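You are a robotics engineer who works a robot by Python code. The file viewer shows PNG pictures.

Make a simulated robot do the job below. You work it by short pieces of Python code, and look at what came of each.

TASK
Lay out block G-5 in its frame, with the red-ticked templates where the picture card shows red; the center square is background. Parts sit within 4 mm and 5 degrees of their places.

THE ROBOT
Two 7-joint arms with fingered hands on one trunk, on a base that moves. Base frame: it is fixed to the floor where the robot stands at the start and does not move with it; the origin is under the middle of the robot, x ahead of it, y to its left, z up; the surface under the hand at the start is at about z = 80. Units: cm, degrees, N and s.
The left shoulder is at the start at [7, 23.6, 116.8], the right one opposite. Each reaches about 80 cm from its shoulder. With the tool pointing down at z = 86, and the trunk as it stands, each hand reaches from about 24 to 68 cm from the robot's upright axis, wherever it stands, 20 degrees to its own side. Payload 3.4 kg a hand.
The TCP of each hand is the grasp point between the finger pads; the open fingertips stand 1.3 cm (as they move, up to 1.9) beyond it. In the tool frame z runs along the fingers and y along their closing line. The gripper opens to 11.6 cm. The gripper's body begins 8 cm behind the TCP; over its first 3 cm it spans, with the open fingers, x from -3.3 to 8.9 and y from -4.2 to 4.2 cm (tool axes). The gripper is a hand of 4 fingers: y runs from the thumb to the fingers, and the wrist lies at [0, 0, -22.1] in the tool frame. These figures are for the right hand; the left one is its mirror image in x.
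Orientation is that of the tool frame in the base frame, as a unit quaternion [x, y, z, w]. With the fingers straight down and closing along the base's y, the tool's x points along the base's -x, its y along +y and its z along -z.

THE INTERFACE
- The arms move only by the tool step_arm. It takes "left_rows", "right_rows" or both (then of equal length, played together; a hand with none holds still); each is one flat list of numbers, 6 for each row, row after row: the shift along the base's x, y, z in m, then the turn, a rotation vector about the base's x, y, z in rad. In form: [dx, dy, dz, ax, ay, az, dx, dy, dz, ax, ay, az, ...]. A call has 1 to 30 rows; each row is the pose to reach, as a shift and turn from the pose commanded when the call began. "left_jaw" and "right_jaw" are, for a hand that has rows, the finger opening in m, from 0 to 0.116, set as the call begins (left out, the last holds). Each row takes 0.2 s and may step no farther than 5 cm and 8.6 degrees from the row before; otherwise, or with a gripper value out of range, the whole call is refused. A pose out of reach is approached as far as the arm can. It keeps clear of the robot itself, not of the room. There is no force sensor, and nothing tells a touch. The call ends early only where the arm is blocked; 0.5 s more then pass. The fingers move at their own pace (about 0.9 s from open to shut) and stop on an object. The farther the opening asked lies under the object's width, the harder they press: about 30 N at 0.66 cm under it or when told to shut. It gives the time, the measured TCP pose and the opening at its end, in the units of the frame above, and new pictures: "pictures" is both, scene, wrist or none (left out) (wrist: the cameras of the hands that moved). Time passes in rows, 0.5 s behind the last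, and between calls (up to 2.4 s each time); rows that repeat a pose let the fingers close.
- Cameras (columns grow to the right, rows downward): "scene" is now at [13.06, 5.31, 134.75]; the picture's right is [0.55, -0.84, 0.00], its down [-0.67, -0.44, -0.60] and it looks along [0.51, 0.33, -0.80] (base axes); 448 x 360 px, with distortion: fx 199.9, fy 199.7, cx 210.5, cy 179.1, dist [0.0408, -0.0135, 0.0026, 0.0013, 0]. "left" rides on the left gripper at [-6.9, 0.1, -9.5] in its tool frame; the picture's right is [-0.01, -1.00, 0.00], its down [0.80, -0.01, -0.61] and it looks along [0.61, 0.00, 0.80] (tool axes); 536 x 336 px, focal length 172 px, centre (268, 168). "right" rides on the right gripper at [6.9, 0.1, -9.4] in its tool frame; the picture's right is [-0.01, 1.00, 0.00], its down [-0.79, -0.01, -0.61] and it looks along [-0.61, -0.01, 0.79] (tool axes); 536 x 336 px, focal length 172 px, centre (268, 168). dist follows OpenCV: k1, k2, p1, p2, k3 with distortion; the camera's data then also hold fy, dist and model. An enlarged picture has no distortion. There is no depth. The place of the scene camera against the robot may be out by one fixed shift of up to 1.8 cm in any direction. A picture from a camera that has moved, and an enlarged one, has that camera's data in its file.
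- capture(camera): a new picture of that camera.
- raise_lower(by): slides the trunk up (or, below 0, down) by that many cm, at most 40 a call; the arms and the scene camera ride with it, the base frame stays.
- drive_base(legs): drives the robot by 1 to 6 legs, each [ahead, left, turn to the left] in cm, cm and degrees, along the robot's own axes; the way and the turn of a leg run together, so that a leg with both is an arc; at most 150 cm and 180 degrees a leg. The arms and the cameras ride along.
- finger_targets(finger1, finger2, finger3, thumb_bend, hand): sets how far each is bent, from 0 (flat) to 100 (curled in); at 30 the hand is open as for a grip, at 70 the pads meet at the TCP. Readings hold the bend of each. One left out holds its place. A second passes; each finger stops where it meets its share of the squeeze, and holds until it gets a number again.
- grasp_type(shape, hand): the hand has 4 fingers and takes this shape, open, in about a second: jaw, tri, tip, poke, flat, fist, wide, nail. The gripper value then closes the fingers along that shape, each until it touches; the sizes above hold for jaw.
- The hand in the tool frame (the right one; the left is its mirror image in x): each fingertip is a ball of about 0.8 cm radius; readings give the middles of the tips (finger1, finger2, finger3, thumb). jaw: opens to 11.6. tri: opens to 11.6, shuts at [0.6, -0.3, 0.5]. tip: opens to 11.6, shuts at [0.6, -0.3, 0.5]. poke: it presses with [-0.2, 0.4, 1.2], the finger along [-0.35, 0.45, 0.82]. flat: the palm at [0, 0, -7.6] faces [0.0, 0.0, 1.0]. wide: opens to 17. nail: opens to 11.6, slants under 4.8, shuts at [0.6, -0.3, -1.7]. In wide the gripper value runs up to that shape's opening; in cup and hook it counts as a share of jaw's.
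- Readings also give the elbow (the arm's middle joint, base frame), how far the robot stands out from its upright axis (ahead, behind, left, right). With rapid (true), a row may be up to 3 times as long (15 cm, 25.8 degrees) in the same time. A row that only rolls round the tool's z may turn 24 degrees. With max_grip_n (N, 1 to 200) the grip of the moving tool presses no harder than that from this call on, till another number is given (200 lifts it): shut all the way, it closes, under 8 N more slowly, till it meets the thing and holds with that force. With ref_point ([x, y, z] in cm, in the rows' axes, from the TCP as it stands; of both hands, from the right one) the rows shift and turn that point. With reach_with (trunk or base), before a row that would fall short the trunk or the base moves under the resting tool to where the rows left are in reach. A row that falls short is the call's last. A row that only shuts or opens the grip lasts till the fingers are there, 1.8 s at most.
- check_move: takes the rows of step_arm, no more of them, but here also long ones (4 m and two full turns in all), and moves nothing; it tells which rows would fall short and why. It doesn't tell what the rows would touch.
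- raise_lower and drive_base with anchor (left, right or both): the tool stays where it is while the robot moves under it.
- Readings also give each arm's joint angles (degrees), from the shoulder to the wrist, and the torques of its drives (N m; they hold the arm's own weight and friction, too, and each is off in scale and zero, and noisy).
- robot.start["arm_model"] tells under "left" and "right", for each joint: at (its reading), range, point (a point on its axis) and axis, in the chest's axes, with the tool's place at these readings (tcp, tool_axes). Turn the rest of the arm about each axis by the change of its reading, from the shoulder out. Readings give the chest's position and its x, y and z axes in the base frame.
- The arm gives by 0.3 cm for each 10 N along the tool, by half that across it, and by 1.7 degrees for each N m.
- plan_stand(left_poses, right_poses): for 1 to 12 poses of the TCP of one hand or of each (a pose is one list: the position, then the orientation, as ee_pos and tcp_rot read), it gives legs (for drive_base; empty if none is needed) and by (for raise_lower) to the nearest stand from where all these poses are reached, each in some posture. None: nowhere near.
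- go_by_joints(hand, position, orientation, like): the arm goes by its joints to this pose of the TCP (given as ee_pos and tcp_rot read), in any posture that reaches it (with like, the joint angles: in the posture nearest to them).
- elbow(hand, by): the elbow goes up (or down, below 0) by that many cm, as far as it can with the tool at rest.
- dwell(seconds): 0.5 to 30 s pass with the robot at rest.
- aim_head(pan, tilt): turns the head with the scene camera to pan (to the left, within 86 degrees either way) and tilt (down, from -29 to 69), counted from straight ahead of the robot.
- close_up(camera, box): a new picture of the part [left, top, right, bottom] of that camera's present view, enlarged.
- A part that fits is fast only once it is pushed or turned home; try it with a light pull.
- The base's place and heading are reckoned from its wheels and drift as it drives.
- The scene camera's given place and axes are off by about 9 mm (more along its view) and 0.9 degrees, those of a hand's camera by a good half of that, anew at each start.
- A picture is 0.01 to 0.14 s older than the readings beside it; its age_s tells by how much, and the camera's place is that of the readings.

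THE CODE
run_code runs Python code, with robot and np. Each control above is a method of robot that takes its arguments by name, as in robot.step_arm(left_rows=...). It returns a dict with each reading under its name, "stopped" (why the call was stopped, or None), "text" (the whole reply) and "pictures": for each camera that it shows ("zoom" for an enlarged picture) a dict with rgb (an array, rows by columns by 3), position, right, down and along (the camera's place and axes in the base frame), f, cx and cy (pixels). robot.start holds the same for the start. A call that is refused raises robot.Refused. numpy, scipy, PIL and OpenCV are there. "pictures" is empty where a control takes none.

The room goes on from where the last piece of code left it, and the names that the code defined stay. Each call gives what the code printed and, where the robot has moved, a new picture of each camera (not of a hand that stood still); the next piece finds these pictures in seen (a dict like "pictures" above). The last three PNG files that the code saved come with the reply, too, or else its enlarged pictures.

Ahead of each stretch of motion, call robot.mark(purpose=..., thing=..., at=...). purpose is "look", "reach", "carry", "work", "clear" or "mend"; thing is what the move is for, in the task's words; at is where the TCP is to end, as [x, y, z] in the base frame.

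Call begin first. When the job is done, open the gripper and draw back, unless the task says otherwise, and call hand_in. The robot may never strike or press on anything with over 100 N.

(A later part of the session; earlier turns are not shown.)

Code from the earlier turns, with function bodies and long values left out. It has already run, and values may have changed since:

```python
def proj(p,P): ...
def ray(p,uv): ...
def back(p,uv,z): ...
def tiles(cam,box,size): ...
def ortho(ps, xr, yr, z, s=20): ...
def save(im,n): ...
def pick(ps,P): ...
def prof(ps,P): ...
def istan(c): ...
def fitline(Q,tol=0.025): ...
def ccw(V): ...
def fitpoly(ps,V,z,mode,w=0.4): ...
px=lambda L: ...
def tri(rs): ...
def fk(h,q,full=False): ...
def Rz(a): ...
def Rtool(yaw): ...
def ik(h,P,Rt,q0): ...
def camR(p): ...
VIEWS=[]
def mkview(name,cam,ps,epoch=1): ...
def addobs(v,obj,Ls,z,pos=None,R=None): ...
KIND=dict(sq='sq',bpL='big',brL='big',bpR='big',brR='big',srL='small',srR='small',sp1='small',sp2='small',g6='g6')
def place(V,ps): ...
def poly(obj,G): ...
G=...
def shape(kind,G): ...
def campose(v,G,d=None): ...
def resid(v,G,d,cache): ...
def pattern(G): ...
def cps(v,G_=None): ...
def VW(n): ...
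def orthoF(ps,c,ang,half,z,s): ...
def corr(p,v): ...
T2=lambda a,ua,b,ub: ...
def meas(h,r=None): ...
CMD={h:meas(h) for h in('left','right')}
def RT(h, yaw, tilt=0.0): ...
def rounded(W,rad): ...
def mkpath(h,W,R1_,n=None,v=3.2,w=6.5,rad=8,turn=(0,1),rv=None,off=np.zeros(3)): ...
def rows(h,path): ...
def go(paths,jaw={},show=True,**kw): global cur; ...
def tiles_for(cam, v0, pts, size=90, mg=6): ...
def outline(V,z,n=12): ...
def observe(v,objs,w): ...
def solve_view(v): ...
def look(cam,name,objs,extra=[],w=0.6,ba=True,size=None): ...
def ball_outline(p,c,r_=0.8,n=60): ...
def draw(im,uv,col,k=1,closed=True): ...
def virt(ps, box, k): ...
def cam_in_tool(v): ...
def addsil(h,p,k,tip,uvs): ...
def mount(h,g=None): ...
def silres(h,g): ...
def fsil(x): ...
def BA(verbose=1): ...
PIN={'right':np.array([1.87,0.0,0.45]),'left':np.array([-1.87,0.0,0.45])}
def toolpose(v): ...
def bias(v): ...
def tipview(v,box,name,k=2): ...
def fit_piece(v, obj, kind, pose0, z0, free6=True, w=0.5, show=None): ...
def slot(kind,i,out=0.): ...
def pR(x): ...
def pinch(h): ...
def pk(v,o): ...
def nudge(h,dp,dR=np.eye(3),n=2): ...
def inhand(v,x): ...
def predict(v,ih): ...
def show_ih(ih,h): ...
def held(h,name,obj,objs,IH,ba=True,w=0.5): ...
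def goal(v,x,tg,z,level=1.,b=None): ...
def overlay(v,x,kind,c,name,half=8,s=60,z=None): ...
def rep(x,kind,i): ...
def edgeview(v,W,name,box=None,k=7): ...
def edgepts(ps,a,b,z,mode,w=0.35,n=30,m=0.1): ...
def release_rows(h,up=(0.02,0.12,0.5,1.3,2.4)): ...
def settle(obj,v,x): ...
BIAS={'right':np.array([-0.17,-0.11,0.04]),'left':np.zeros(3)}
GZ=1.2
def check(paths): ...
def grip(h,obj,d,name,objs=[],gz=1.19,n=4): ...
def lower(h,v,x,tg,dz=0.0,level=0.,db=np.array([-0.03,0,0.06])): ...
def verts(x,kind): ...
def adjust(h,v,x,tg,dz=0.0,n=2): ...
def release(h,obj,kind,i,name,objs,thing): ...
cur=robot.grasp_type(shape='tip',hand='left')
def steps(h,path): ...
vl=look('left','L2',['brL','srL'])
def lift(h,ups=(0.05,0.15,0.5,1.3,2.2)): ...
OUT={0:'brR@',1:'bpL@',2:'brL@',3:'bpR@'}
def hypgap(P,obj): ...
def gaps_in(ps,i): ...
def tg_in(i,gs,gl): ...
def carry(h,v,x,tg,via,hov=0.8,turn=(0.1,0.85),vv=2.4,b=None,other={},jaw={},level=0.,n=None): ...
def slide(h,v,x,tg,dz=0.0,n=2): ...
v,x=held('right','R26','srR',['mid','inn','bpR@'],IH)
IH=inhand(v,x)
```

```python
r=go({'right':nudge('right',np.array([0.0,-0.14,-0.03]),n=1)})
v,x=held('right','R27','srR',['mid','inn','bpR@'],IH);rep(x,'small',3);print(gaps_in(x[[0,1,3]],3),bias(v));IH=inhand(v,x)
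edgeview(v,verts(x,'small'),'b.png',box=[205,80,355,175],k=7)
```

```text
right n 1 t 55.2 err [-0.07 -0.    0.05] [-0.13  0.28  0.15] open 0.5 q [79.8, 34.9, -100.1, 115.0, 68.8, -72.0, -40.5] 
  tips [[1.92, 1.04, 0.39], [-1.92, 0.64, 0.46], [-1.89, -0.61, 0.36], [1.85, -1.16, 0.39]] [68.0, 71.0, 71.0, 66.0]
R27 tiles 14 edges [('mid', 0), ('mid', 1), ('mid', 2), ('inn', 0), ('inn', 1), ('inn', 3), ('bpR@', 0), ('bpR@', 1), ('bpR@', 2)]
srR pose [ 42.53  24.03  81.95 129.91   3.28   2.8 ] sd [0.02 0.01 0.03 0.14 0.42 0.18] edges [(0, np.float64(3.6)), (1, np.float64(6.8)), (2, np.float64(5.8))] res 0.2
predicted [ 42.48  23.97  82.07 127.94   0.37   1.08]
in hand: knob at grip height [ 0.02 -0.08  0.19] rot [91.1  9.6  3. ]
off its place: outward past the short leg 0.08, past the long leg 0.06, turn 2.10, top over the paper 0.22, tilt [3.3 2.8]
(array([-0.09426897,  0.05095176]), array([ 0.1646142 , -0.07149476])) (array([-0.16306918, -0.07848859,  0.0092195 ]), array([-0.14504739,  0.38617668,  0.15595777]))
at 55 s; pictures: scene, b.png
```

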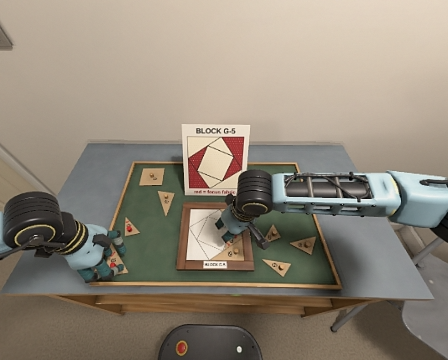

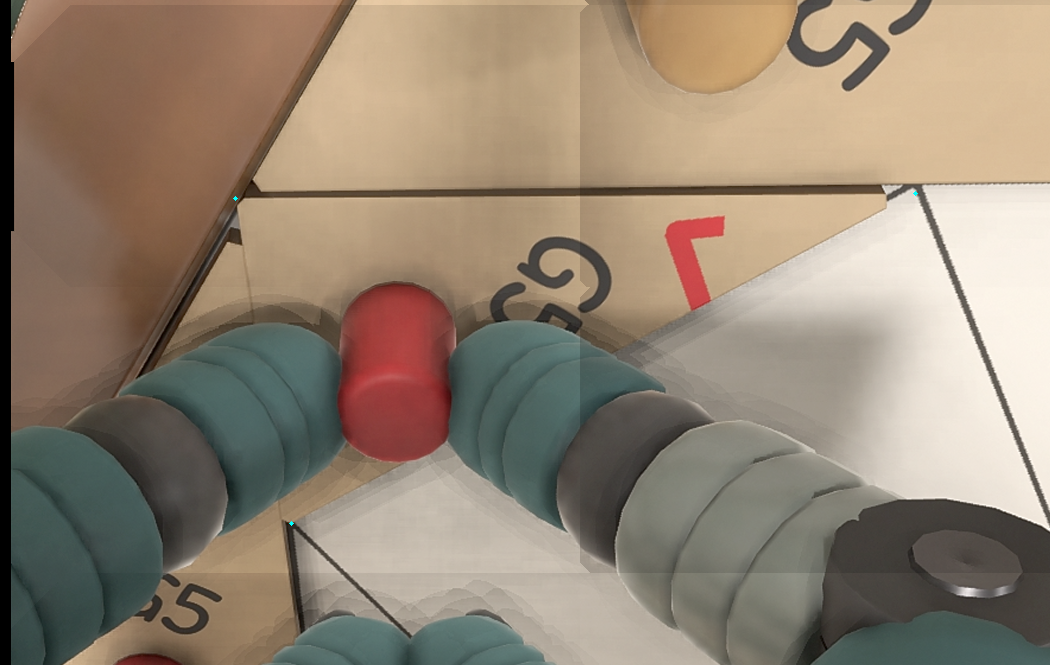

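```python
x=np.array([42.48,23.98,82.05,127.9,0,0])
def release(h,obj,kind,i,name,objs,thing,other={},box=None):
    pa=release_rows(h);robot.mark(purpose='clear',thing=thing,at=pa[-1][0].tolist())
    paths={h:pa};paths.update(other);r=go(paths,{h:2.4})
    G[obj+'@']=x[[0,1,3]].copy()
    v=look(h,name,objs,extra=outline(*poly(obj+'@',G)));BA(0)
    x2,W=fit_piece(v,obj,kind,G[obj+'@'],G['z'][2],w=0.25);rep(x2,kind,i)
    edgeview(v,W,'a.png',k=7,box=box);return v,x2
bl=bias(vl)[0];print(bl)
tl=np.r_[G['brL'][:2],G['z'][0]+GZ+0.03]-bl
pl=mkpath('left',[tl],CMD['left'][1],off=PIN['left'],n=5)
v,x=release('right','srR','small',3,'R28',['mid','inn','bpR@'],'red-ticked small template G5, now in the right inner triangle; left hand down to its knob',other={'left':pl},box=[205,70,355,175])
xb,W=fit_piece(v,'brR','big',G['brR@'],G['z'][2],w=0.25,free6=False);rep(xb,'big',0)
vl=look('left','L3',['brL','srL']);BA(0);dl=pk(vl,'brL');tipview(vl,[206,85,336,167],'b.png');
```

```text
[-0.16039344 -0.14107399 -0.07796873]
right n 5 t 56.6 err [-0.26 -0.   -0.02] [-0.13  0.28  0.15] open 2.39 q [81.9, 35.7, -98.0, 117.1, 71.6, -74.5, -40.4] 
  tips [[1.91, 2.0, 0.5], [-1.92, 1.97, 0.44], [-1.87, -2.08, 0.5], [1.98, -2.06, 0.52]] [62.0, 62.0, 62.0, 62.0]
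left n 5 t 56.6 err [-0.12 -0.11  0.01] [-0.05  0.15 -0.03] open 2.33 q [7.9, 78.8, -33.6, 137.5, -111.6, 72.9, 60.6] 
  tips [[-1.88, 1.97, 0.57], [1.87, 2.03, 0.49], [1.84, -2.07, 0.43], [-1.86, -2.0, 0.5]] [62.0, 62.0, 62.0, 62.0]
R28 tiles 13 edges [('mid', 0), ('mid', 1), ('mid', 2), ('mid', 3), ('inn', 0), ('inn', 1), ('inn', 2), ('inn', 3), ('bpR@', 0), ('bpR@', 1), ('bpR@', 2)]
srR pose [ 42.49  24.01  81.96 128.07   0.42   0.24] sd [0.02 0.01 0.04 0.14 0.54 0.24] edges [(0, np.float64(3.9)), (1, np.float64(7.0)), (2, np.float64(5.8))] res 0.0
off its place: outward past the short leg 0.07, past the long leg 0.11, turn 0.26, top over the paper 0.23, tilt [0.4 0.2]
brR pose [  49.18   24.67   82.02 -175.39   -0.      0.  ] sd [0.01 0.01 0.   0.06 0.   0.  ] edges [(0, np.float64(4.5)), (1, np.float64(9.8)), (2, np.float64(2.7))] res 1.1
off its place: outward past the short leg 0.09, past the long leg -0.06, turn 0.49, top over the paper 0.29, tilt [-0.  0.]
L3 tiles 10 edges [('brL', 0), ('brL', 1), ('brL', 2), ('srL', 1), ('srL', 2)]
pinch - knob [-0.081  0.002  1.288] bias [-0.23 -0.14 -0.02] [-0.07  0.22 -0.05]
at 57 s; pictures: scene, right, left, a.png, b.png
```

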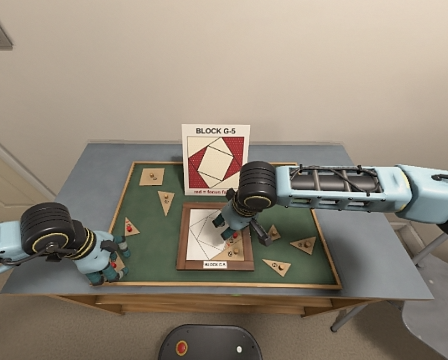

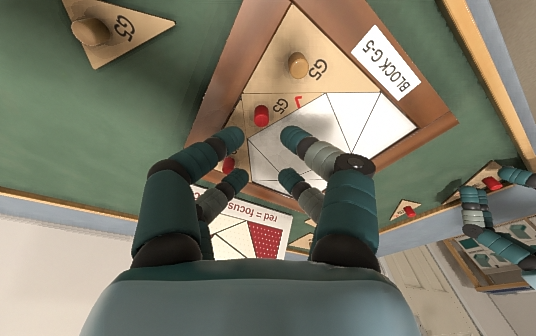

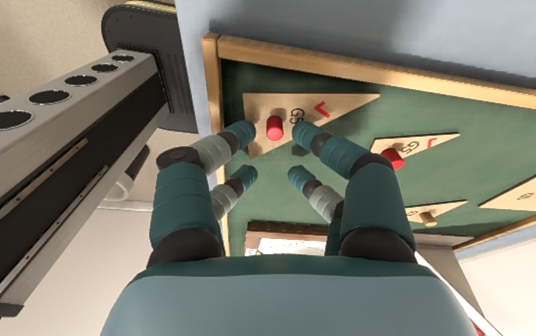

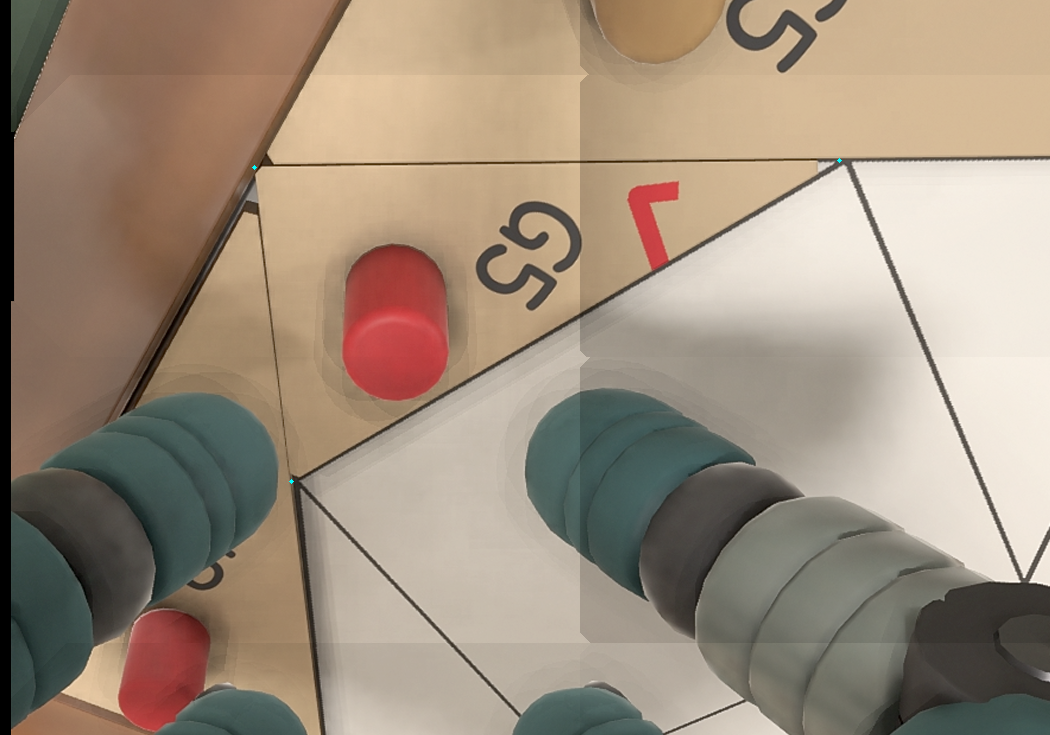

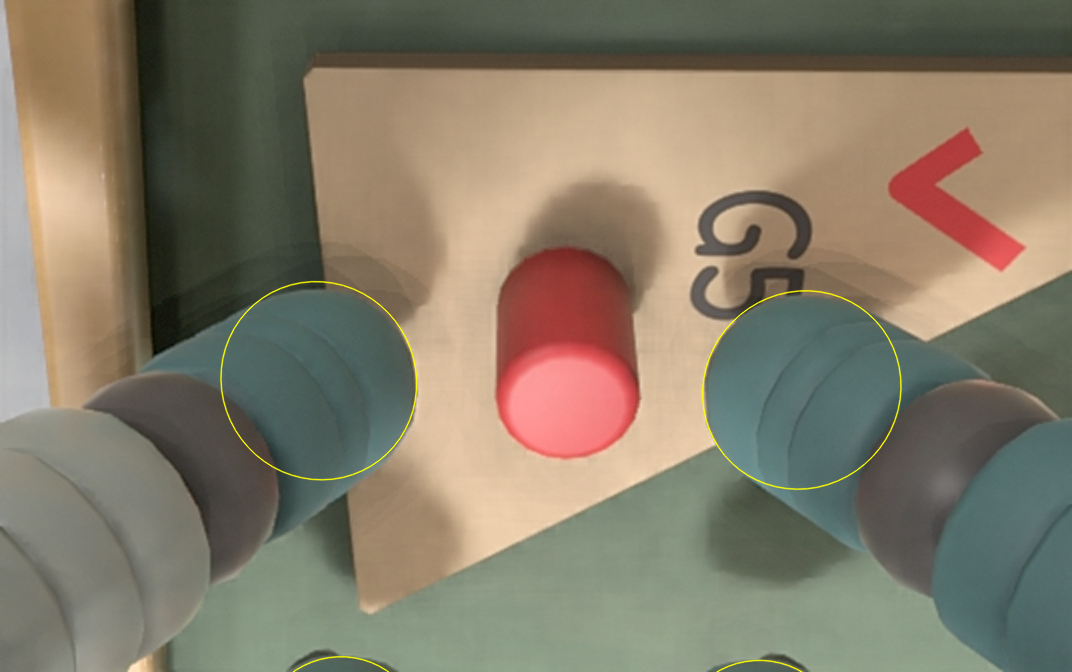

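```python
def moved(obj,new):
    k=obj+str(len(G))
    for v_ in VIEWS: v_['obs']=[((k if o==obj else o),i,D) for o,i,D in v_['obs']]
    G[k]=G[obj].copy();G[obj]=np.array(new,float)
    if '@' not in obj: KIND[k]=KIND[obj]
def addplaced(v,objs):
    keep=[o for o in v['obs'] if o[0] not in objs];observe(v,objs,0.15);v['obs']=keep+v['obs'];BA(0)
def repG(obj,kind,i): print(obj,end=' ');rep(np.r_[G[obj][:2],G['z'][2],G[obj][2],0,0],kind,i)
moved('brR@',xb[[0,1,3]]);G['srR@']=x[[0,1,3]].copy();addplaced(v,['srR@','brR@']);repG('srR@','small',3);repG('brR@','big',0);repG('bpR@','big',3)
def grip(h,obj,d,name,objs=[],gz=1.19,n=5,other={}):
    paths={h:nudge(h,np.array([0,0,gz])-d,n=1)*n};paths.update(other)
    r=go(paths,{h:0.0},**({} if False else dict(max_grip_n=3)))
    v=look(h,name,[obj]+objs,ba=False);v['d']=np.zeros(6)
    x,W=fit_piece(v,obj,KIND[obj],G[obj],G['z'][0]);print(np.round(G[obj],2),G['z'][0]);pk(v,obj)
    IH=inhand(v,x);show_ih(IH,h);tipview(v,[205,85,335,167],'a.png');return v,x,IH
Rg=RT('right',-37,10);tgt=np.r_[G['sp2'][:2],G['z'][0]+GZ+3]-BIAS['right'];p0=pinch('right')
pr=mkpath('right',[p0+[-1,-4,1.5],tgt+[0,1,1.8],tgt],Rg,off=PIN['right'],rad=4,turn=(0,0.95),n=12)
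print(steps('right',pr));check({'right':pr})
robot.mark(purpose='reach',thing='red-ticked large template G5 (left); right hand over the near plain small one',at=CMD['left'][0].tolist())
v,x,IH=grip('left','brL',dl,'L4',other={'right':pr})
```

```text
srR@ off its place: outward past the short leg 0.06, past the long leg 0.14, turn 0.11, top over the paper 0.29, tilt [0. 0.]
brR@ off its place: outward past the short leg 0.09, past the long leg -0.06, turn 0.49, top over the paper 0.29, tilt [0. 0.]
bpR@ off its place: outward past the short leg 0.09, past the long leg 0.08, turn 0.03, top over the paper 0.29, tilt [0. 0.]
(np.float64(1.98502821474717), np.float64(8.0784226012073))
every row is in reach
left n 12 t 59.4 err [-0.27 -0.17  0.1 ] [-0.03 -0.01 -0.02] open 0.55 q [7.9, 78.5, -33.8, 137.0, -111.9, 72.8, 60.3] 
  tips [[-1.94, 1.16, 0.5], [1.83, 0.65, 0.38], [1.94, -0.64, 0.44], [-1.88, -1.18, 0.4]] [67.0, 71.0, 71.0, 67.0]
right n 12 t 59.4 err [-0.25 -0.23  0.09] [ 0.21  0.01 -0.07] open 2.39 q [76.5, 60.5, -99.3, 140.6, 60.9, -87.4, 33.7] 
  tips [[1.91, 2.0, 0.5], [-1.92, 1.97, 0.44], [-1.87, -2.08, 0.5], [1.98, -2.06, 0.52]] [62.0, 62.0, 62.0, 62.0]
L4 tiles 6 edges [('brL', 0), ('brL', 1), ('brL', 2)]
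brL pose [32.41 55.4  80.87 12.2   0.07 -0.54] sd [0.   0.02 0.03 0.11 0.23 0.35] edges [(0, np.float64(5.4)), (1, np.float64(9.8)), (2, np.float64(8.2))] res 0.0
[32.35 55.44 12.16] 80.8210969282359
pinch - knob [0.016 0.024 1.238] bias [-0.22 -0.11  0.03] [-0.03  0.15 -0.13]
in hand: knob at grip height [ 0.05 -0.02  0.15] rot [-89.8 -10.   -0.7]
at 59 s; pictures: scene, right, left, a.png
```

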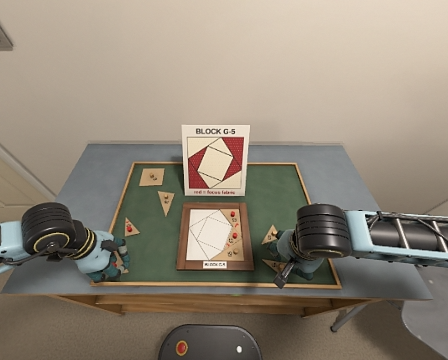

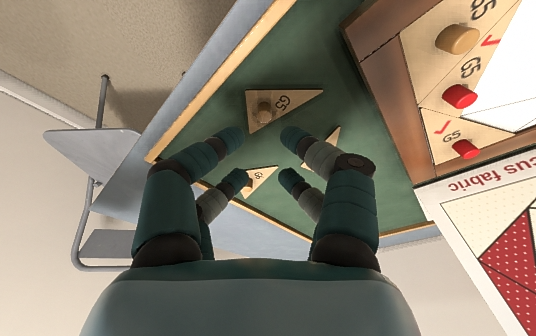

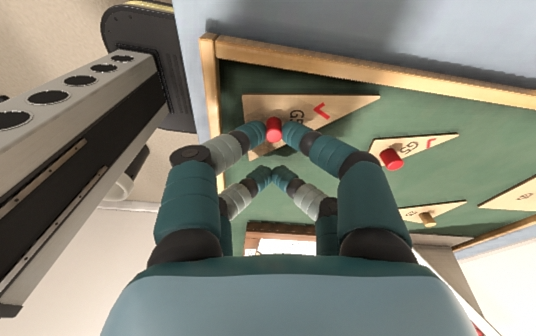

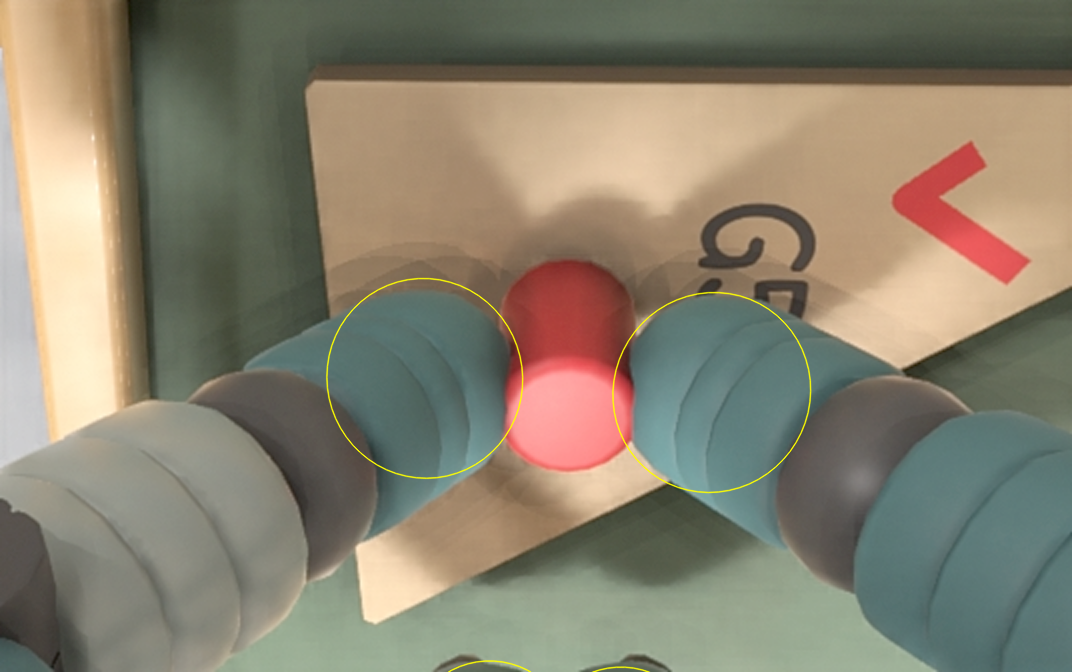

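```python
BIAS['left']=np.array([-0.18,-0.05,0.0])
def carry0(h,v,x,tg,via,hov=0.8,turn=(0.15,0.85),vv=2.3,b=None,other={},jaw={},level=0.,n=None,up=4.2,pre=(0.1,0.45)):
    ZP=G['z'][1]+0.3
    pin,Rn=goal(v,x,tg,ZP+hov,level=level,b=BIAS[h] if b is None else b)
    P,R=CMD[h];head=[(P+[0,0,u],R) for u in pre];CMD[h]=head[-1];p0=pinch(h)
    path=head+mkpath(h,[p0+[0,0,up]]+[np.array(w) for w in via]+[pin+[0,0,2.8],pin],Rn,off=PIN[h],rad=3,turn=turn,v=vv,n=n);CMD[h]=(P,R)
    paths={h:path};paths.update(other);print([np.round(steps(k,p),1) for k,p in paths.items()]);check({k:list(p)+[p[-1]]*(max(map(len,paths.values()))-len(p)) for k,p in paths.items()})
    return go(paths,jaw)
robot.mark(purpose='carry',thing='red-ticked large template G5 to the near-left corner',at=[37.6,33.0,83.9])
r=carry0('left',v,x,slot('big',2,-0.05),[],up=3.8)
v,x=held('left','L5','brL',['mid','inn','bpR@','srR@','brR@'],IH);rep(x,'big',2);print(bias(v));IH=inhand(v,x)
edgeview(v,verts(x,'big'),'a.png',k=7)
```

```text
[array([3.1, 1.2])]
every row is in reach
left n 14 t 62.6 err [-0.08  0.03 -0.05] [-0.07  0.12  0.3 ] open 0.55 q [41.9, 29.2, -63.7, 120.8, -124.5, 98.2, 76.6] 
  tips [[-1.94, 1.16, 0.5], [1.83, 0.65, 0.38], [1.94, -0.64, 0.44], [-1.88, -1.18, 0.4]] [67.0, 71.0, 71.0, 67.0]
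L5 tiles 12 edges [('mid', 0), ('inn', 0), ('inn', 1), ('bpR@', 0), ('bpR@', 1), ('bpR@', 2), ('srR@', 2)]
brL pose [37.39 34.68 82.67  5.17 -0.34 -1.75] sd [0.01 0.02 0.03 0.12 0.28 0.36] edges [(0, np.float64(5.3)), (1, np.float64(9.8)), (2, np.float64(8.2))] res 0.1
predicted [37.41 34.72 82.75  4.53  0.11 -0.35]
in hand: knob at grip height [0.06 0.02 0.22] rot [-89.4  -9.4  -2.1]
off its place: outward past the short leg -0.03, past the long leg -0.09, turn 1.05, top over the paper 0.94, tilt [-0.3 -1.8]
(array([-0.17429302, -0.05401733, -0.07990051]), array([0.03483114, 0.33319618, 0.28321717]))
at 63 s; pictures: scene, left, a.png
```

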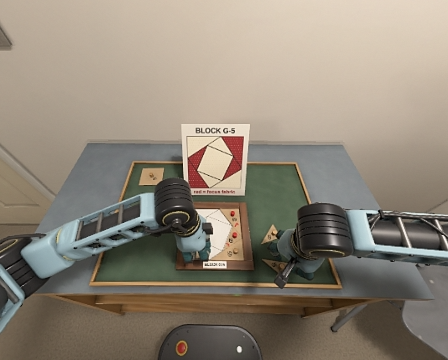

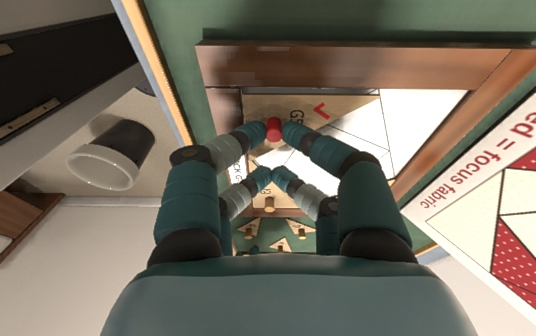

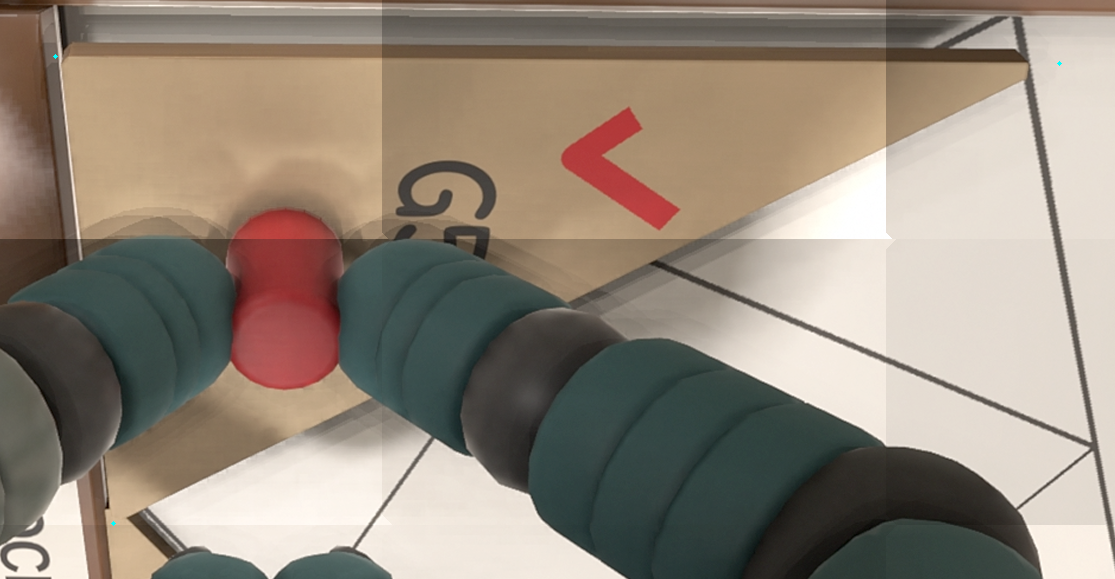

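```python
r=lower('left',v,x,slot('big',2,0.0),dz=0.03,level=0.6,db=np.array([0,0,0.08]))
v,x=held('left','L6','brL',['mid','inn','bpR@','srR@'],IH,w=0.3);rep(x,'big',2);print(bias(v));IH=inhand(v,x)
edgeview(v,verts(x,'big'),'a.png',k=7)
```

```text
left n 3 t 63.5 err [-0.32 -0.23 -0.03] [ 0.33  0.11 -0.12] open 0.55 q [41.9, 28.9, -64.3, 119.5, -124.0, 98.1, 75.0] 
  tips [[-1.94, 1.16, 0.5], [1.83, 0.65, 0.38], [1.94, -0.64, 0.44], [-1.88, -1.18, 0.4]] [67.0, 71.0, 71.0, 67.0]
L6 tiles 11 edges [('mid', 0), ('inn', 0), ('inn', 1), ('bpR@', 0), ('bpR@', 1), ('bpR@', 2), ('srR@', 2)]
brL pose [37.29 34.75 82.1   3.9   0.13  0.37] sd [0.01 0.02 0.03 0.11 0.28 0.33] edges [(0, np.float64(5.4)), (1, np.float64(9.7)), (2, np.float64(8.1))] res 0.0
predicted [37.27 34.73 82.06  3.73  0.12 -0.72]
in hand: knob at grip height [ 0.06 -0.02  0.17] rot [-89.   -9.5  -1. ]
off its place: outward past the short leg 0.07, past the long leg -0.02, turn -0.21, top over the paper 0.38, tilt [0.1 0.4]
(array([-0.26206002, -0.0933299 , -0.00525239]), array([ 0.30827675,  0.31342191, -0.10554056]))
at 63 s; pictures: scene, left, a.png
```

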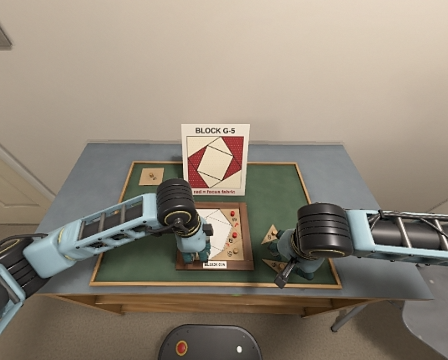

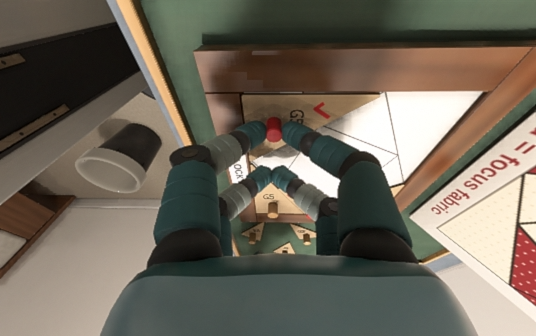

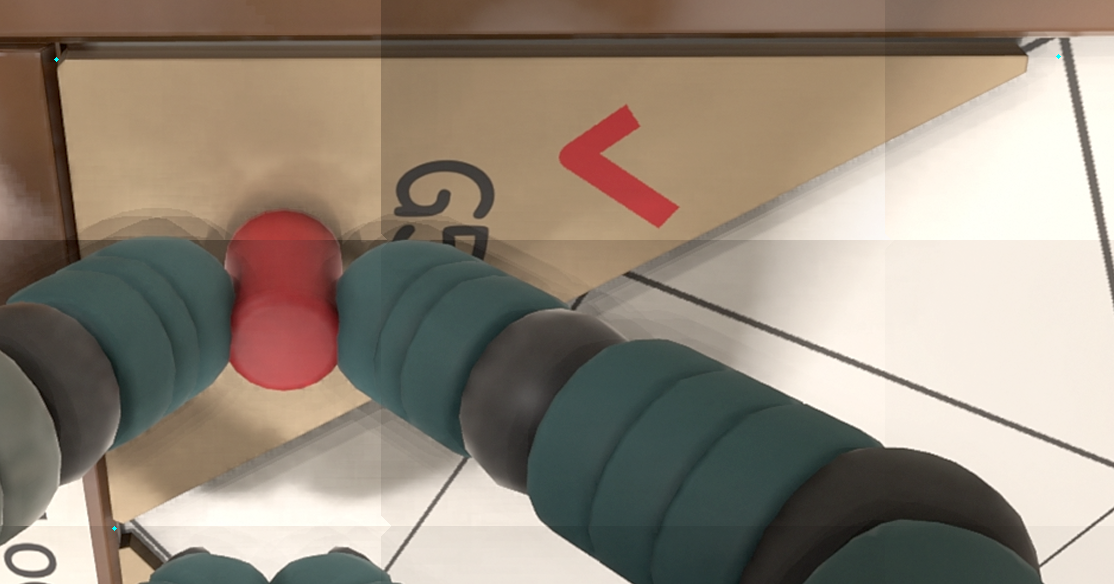

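```python
r=slide('left',v,x,slot('big',2,0.09)+[0.0,0.01,0],dz=-0.07,n=1)
v,x=held('left','L7','brL',['mid','inn','bpR@','srR@'],IH,w=0.3);rep(x,'big',2);print(bias(v));IH=inhand(v,x)
edgeview(v,verts(x,'big'),'a.png',k=7)
```

```text
step [-0.03  0.12 -0.07]
left n 1 t 63.9 err [-0.25 -0.18  0.01] [ 0.16  0.1  -0.33] open 0.56 q [41.8, 29.1, -64.3, 119.4, -124.1, 97.9, 74.9] 
  tips [[-1.94, 1.16, 0.5], [1.83, 0.65, 0.38], [1.94, -0.64, 0.44], [-1.88, -1.18, 0.4]] [67.0, 71.0, 71.0, 67.0]
L7 tiles 11 edges [('mid', 0), ('inn', 0), ('inn', 1), ('bpR@', 0), ('bpR@', 1), ('bpR@', 2), ('srR@', 2)]
brL pose [37.29 34.79 82.01  3.91  0.    0.06] sd [0.01 0.02 0.03 0.11 0.28 0.34] edges [(0, np.float64(5.4)), (1, np.float64(9.8)), (2, np.float64(8.1))] res 0.0
predicted [37.28 34.78 81.97  3.92  0.11  0.33]
in hand: knob at grip height [ 0.06 -0.03  0.14] rot [-89.1  -9.3  -1.3]
off its place: outward past the short leg 0.07, past the long leg 0.02, turn -0.20, top over the paper 0.28, tilt [0.  0.1]
(array([-0.25184986, -0.17358608, -0.06365684]), array([ 0.2775307 ,  0.28204714, -0.2992593 ]))
at 64 s; pictures: scene, a.png
```

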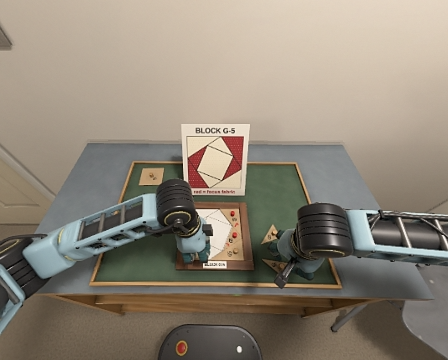

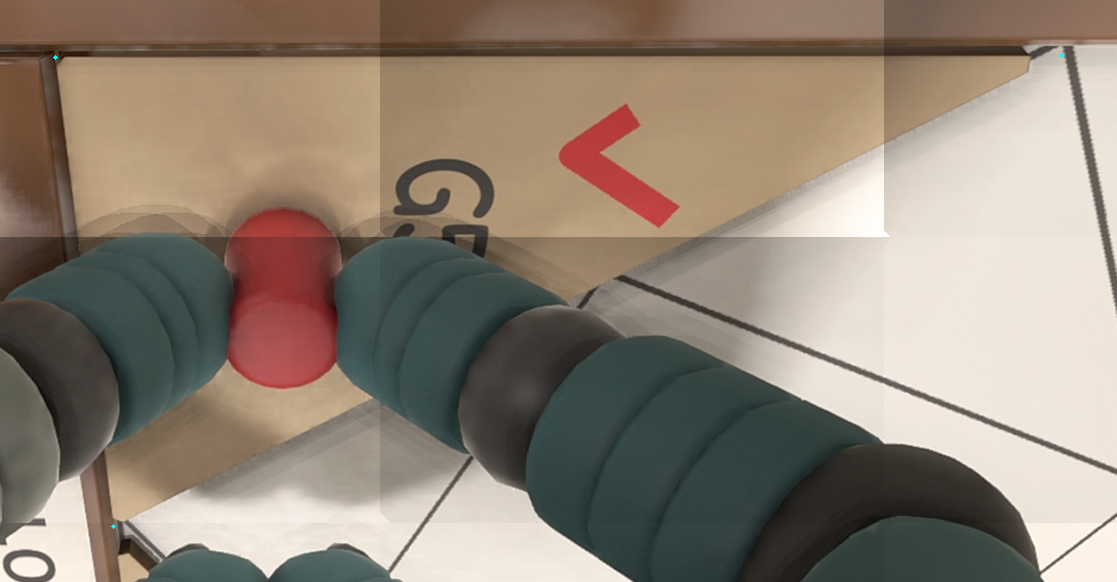

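```python
vr=look('right','R29',['sp2','sp1','g6','bpR@']);BA(0);br_=bias(vr)[0];print(br_)
tr=np.r_[G['sp2'][:2],G['z'][0]+GZ]-(br_*0.6+0.4*BIAS['right'])
pr=mkpath('right',[tr],CMD['right'][1],off=PIN['right'],n=5)
v,x=release('left','brL','big',2,'L8',['mid','inn','bpR@','srR@','brR@'],'red-ticked large template G5, now in the near-left corner; right hand down to its knob',other={'right':pr})
G['brL@']=x[[0,1,3]].copy();addplaced(v,['brL@']);repG('brL@','big',2)
vr=look('right','R30',['sp2','sp1','g6']);BA(0);dr=pk(vr,'sp2');tipview(vr,[200,85,330,167],'b.png');
```

```text
R29 tiles 14 edges [('sp2', 0), ('sp2', 1), ('sp2', 2), ('sp1', 1), ('sp1', 2), ('g6', 0), ('g6', 1), ('g6', 2), ('bpR@', 0), ('bpR@', 1)]
[-0.31959533 -0.23707855  0.05638035]
left n 5 t 65.8 err [-0.17 -0.33  0.01] [ 0.16  0.1  -0.33] open 2.43 q [43.8, 28.4, -62.5, 121.0, -121.3, 101.1, 76.4] 
  tips [[-1.99, 2.13, 0.49], [1.88, 1.9, 0.32], [1.84, -2.0, 0.47], [-1.95, -1.9, 0.47]] [61.0, 62.0, 62.0, 62.0]
right n 5 t 65.8 err [-0.1  -0.28  0.12] [ 0.21  0.01 -0.07] open 2.39 q [74.7, 59.0, -103.1, 137.8, 56.5, -84.2, 34.3] 
  tips [[1.91, 2.0, 0.5], [-1.92, 1.97, 0.44], [-1.87, -2.08, 0.5], [1.98, -2.06, 0.52]] [62.0, 62.0, 62.0, 62.0]
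L8 tiles 15 edges [('mid', 0), ('mid', 1), ('inn', 0), ('inn', 1), ('inn', 3), ('bpR@', 0), ('bpR@', 1), ('bpR@', 2), ('srR@', 2)]
brL pose [37.25 34.78 81.93  4.33 -0.95 -0.46] sd [0.01 0.02 0.04 0.14 0.4  0.52] edges [(0, np.float64(5.5)), (1, np.float64(9.2)), (2, np.float64(8.1))] res 0.1
off its place: outward past the short leg 0.10, past the long leg 0.02, turn 0.21, top over the paper 0.20, tilt [-1.  -0.5]
brL@ off its place: outward past the short leg 0.09, past the long leg 0.07, turn 0.15, top over the paper 0.29, tilt [0. 0.]
R30 tiles 7 edges [('sp2', 0), ('sp2', 1), ('sp2', 2), ('g6', 0), ('g6', 1), ('g6', 2)]
pinch - knob [-0.002 -0.014  1.233] bias [-0.26 -0.2   0.09] [ 0.35  0.08 -0.06]
at 66 s; pictures: scene, right, left, a.png, b.png
```

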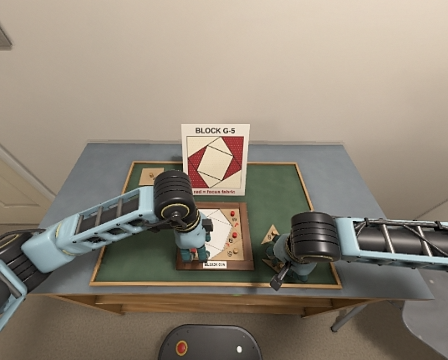

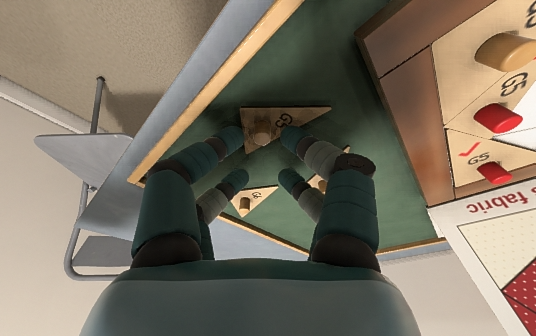

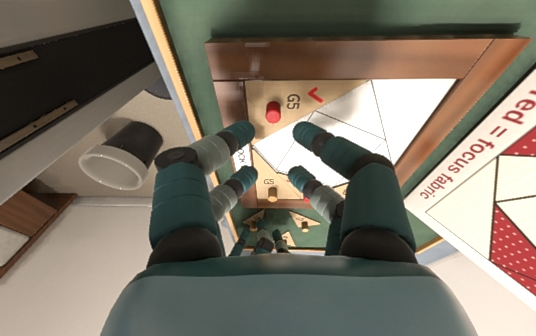

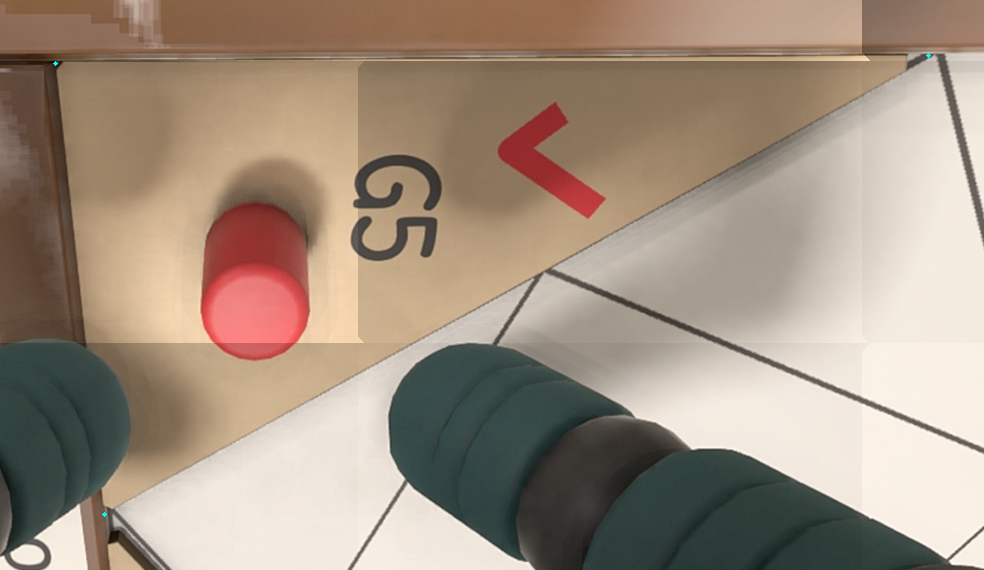

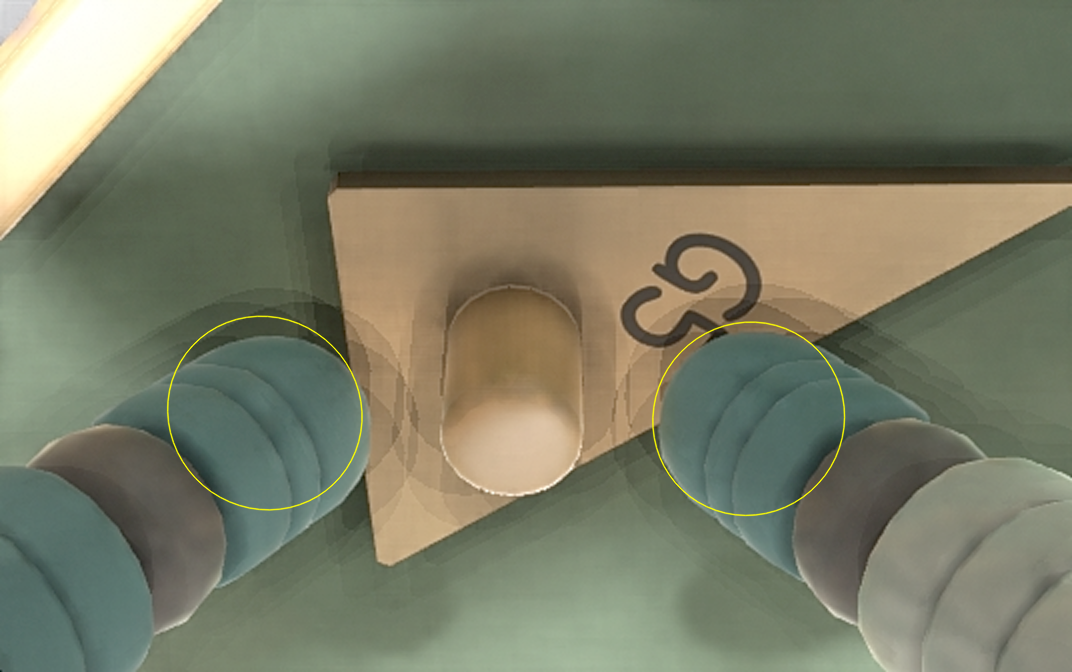

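```python
def ikw(h,pin,R,q0):
    cp=np.array(cur['chest position']);CA=np.array(cur['chest axes']).T
    return ik(h,CA.T@(pin-R@PIN[h]-cp),CA.T@R,np.array(q0,float))
q,e=ikw('left',np.r_[G['bpL'][:2],82],RT('left',82,10),cur['left_joint angles']);print(np.round(q),e)
q,e=ikw('left',np.r_[slot('big',1)[:2],83],RT('left',182,10),q+[0,0,0,0,0,0,100]);print(np.round(q),e)
Rl=RT('left',82,10);tl=np.r_[G['bpL'][:2],G['z'][0]+GZ+3]-BIAS['left'];p0=pinch('left')
pl=mkpath('left',[p0+[3,3,1.5],tl+[-1.5,-1,1.8],tl],Rl,off=PIN['left'],rad=4,turn=(0,0.95),n=11)
print(steps('left',pl));check({'left':pl})
robot.mark(purpose='reach',thing='plain small template G5 (near right); left hand over the plain large one',at=CMD['right'][0].tolist())
v,x,IH=grip('right','sp2',dr,'R31',other={'left':pl},gz=1.17)
```

```text
[  53.   30.  -57.   81. -114.   91.   29.] 7.4317461622441e-05
[  52.   22.  -66.   98. -133.   96.  152.] 3.227179379790143e-05
(np.float64(2.7448454569513685), np.float64(1.3037630097089838))
every row is in reach
right n 11 t 68.5 err [-0.2  -0.07  0.11] [ 0.21  0.01 -0.07] open 0.65 q [74.6, 58.6, -103.1, 137.6, 56.4, -84.3, 34.5] 
  tips [[1.93, 1.21, 0.38], [-1.96, 0.86, 0.37], [-1.93, -0.41, 0.4], [1.89, -1.25, 0.4]] [68.0, 70.0, 71.0, 66.0]
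left n 11 t 68.5 err [-0.16 -0.03 -0.02] [ 0.01  0.18 -0.15] open 2.43 q [55.7, 31.0, -56.4, 83.9, -112.0, 94.3, 30.9] 
  tips [[-1.85, 2.1, 0.45], [1.88, 1.9, 0.32], [1.84, -2.0, 0.47], [-1.95, -1.9, 0.47]] [61.0, 62.0, 62.0, 62.0]
R31 tiles 4 edges [('sp2', 0), ('sp2', 1), ('sp2', 2)]
sp2 pose [35.56 11.93 81.05 53.78  0.63 -0.49] sd [0.01 0.02 0.03 0.13 0.19 0.4 ] edges [(0, np.float64(3.9)), (1, np.float64(7.0)), (2, np.float64(5.8))] res 0.0
[35.5  11.88 52.84] 80.82296971698841
pinch - knob [0.074 0.033 1.315] bias [-0.18 -0.17  0.23] [ 0.3   0.13 -0.14]
in hand: knob at grip height [ 0.02 -0.01  0.04] rot [90.8  9.7  0.6]
at 68 s; pictures: scene, right, left, a.png
```

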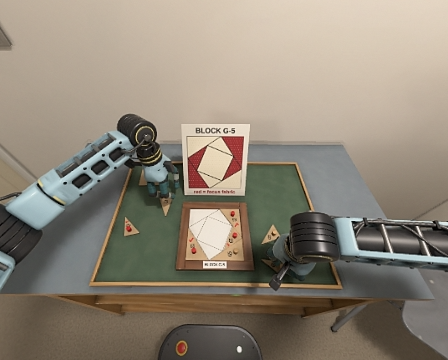

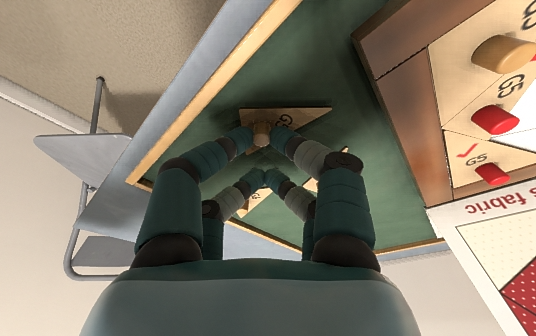

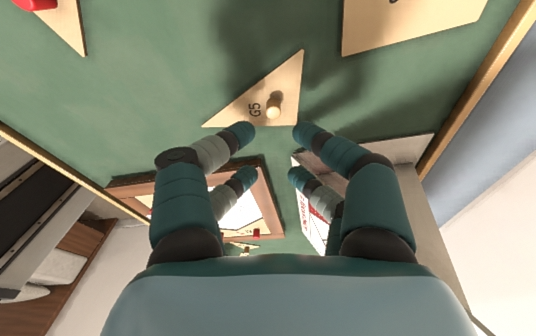

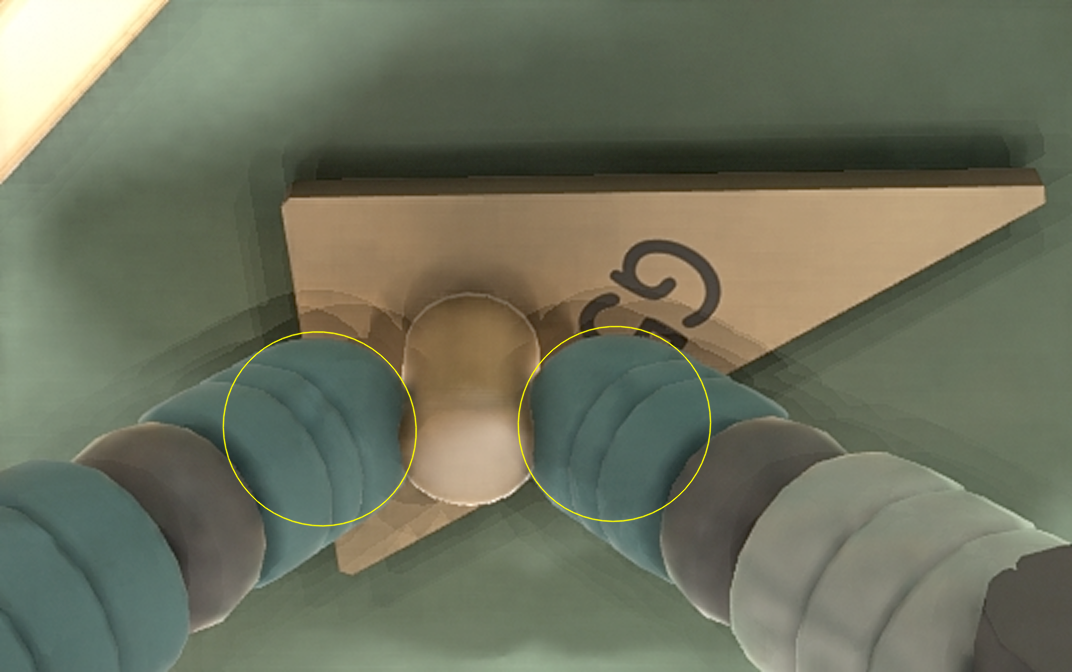

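```python
BIAS['right']=np.array([-0.19,-0.2,0.0])
print(gaps_in(slot('small',2),2))
robot.mark(purpose='carry',thing='plain small template G5 to the near inner triangle',at=[38.8,28.9,83.9])
r=carry0('right',v,x,tg_in(2,.2,.2),[],up=4.2)
v,x=held('right','R32','sp2',['mid','inn','bpR@','brL@','srR@'],IH,w=0.3);rep(x,'small',2);print(gaps_in(x[[0,1,3]],2),bias(v));IH=inhand(v,x)
edgeview(v,verts(x,'small'),'a.png',box=[205,80,355,175],k=7)
```

```text
(array([0.17326456, 0.17399249]), array([0.15373768, 0.1682124 ]))
[array([3. , 2.5])]
every row is in reach
right n 13 t 72.4 err [-0.12 -0.19  0.14] [-0.07  0.06  0.04] open 0.59 q [75.4, 16.0, -95.5, 109.9, 68.8, -94.7, 61.9] 
  tips [[1.89, 1.35, 0.51], [-1.96, 0.86, 0.37], [-1.93, -0.41, 0.4], [1.94, -1.25, 0.36]] [67.0, 70.0, 71.0, 67.0]
R32 tiles 16 edges [('mid', 0), ('inn', 0), ('inn', 3), ('bpR@', 1), ('bpR@', 2), ('brL@', 0), ('brL@', 1), ('brL@', 2), ('srR@', 1), ('srR@', 2)]
sp2 pose [37.75 30.46 82.8  38.33 -1.    0.58] sd [0.01 0.02 0.03 0.13 0.18 0.41] edges [(0, np.float64(3.9)), (1, np.float64(7.0)), (2, np.float64(5.8))] res 0.0
predicted [37.72 30.45 82.85 37.94  0.43 -0.56]
in hand: knob at grip height [0.03 0.05 0.09] rot [91.5  9.2 -1.2]
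off its place: outward past the short leg -0.10, past the long leg 0.01, turn 0.53, top over the paper 1.07, tilt [-1.   0.6]
(array([0.26494354, 0.30568243]), array([0.16854609, 0.11598518])) (array([-0.19630261, -0.11279354,  0.01685377]), array([ 0.12972153, -0.03017444, -0.00190988]))
at 72 s; pictures: scene, right, a.png
```

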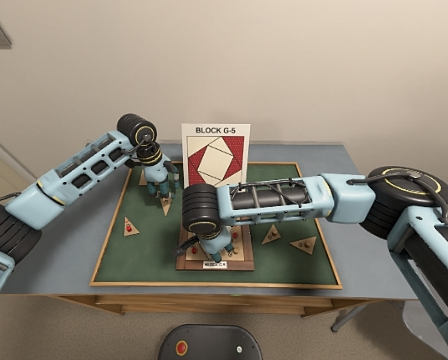

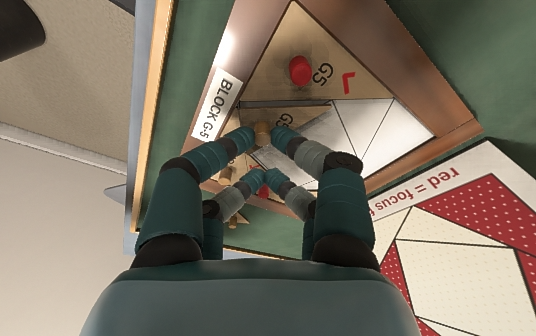

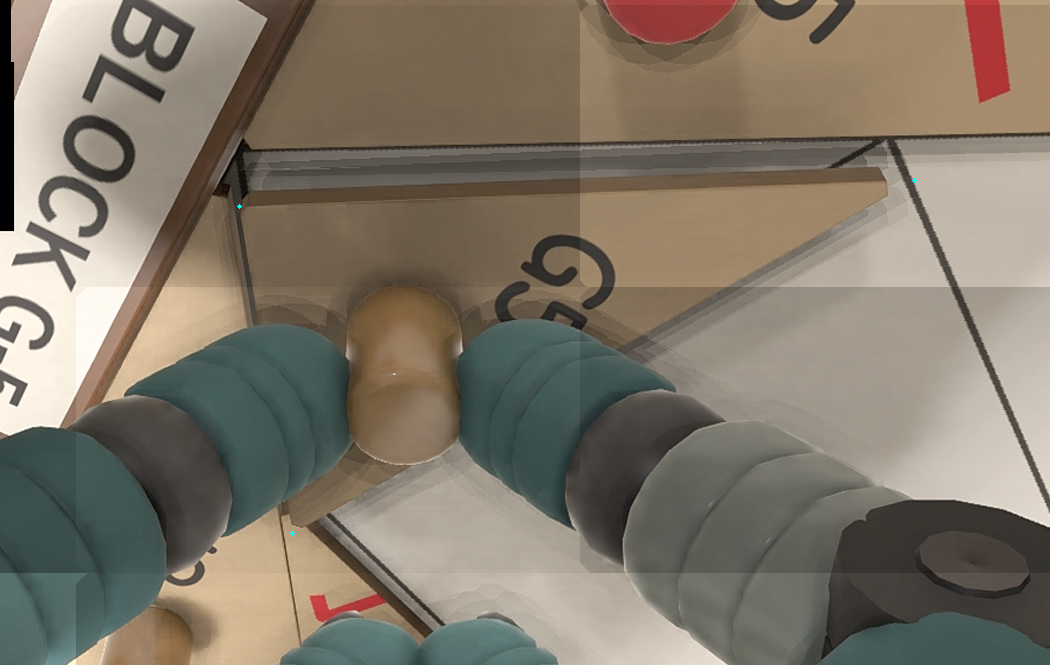

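```python
r=lower('right',v,x,tg_in(2,.15,.15),dz=0.03,level=0.4,db=np.array([0.0,0.0,0.06]))
v,x=held('right','R33','sp2',['mid','inn','bpR@','brL@','srR@'],IH,w=0.25);rep(x,'small',2);print(gaps_in(x[[0,1,3]],2),bias(v));IH=inhand(v,x)
edgeview(v,verts(x,'small'),'a.png',box=[205,80,355,175],k=7)
```

```text
right n 3 t 73.5 err [-0.06 -0.11  0.06] [-0.02 -0.19  0.01] open 0.58 q [74.5, 16.4, -96.3, 110.2, 67.2, -93.6, 62.7] 
  tips [[1.89, 1.35, 0.51], [-1.96, 0.86, 0.37], [-1.93, -0.41, 0.4], [1.94, -1.25, 0.36]] [67.0, 70.0, 71.0, 67.0]
R33 tiles 18 edges [('mid', 0), ('inn', 0), ('bpR@', 1), ('bpR@', 2), ('brL@', 0), ('brL@', 1), ('brL@', 2), ('srR@', 0), ('srR@', 2)]
sp2 pose [37.69 30.42 81.99 38.07 -0.24 -0.54] sd [0.01 0.02 0.03 0.13 0.18 0.41] edges [(0, np.float64(3.9)), (1, np.float64(7.0)), (2, np.float64(5.8))] res 0.0
predicted [37.66 30.41 81.98 37.84 -0.53  0.23]
in hand: knob at grip height [0.03 0.06 0.08] rot [91.6  9.  -0.3]
off its place: outward past the short leg -0.03, past the long leg 0.02, turn 0.27, top over the paper 0.26, tilt [-0.2 -0.5]
(array([0.1980136 , 0.21951049]), array([0.15457319, 0.13181874])) (array([-0.18534581, -0.08842156,  0.00080235]), array([ 0.19794971, -0.15039715,  0.03514847]))
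at 74 s; pictures: scene, right, a.png
```

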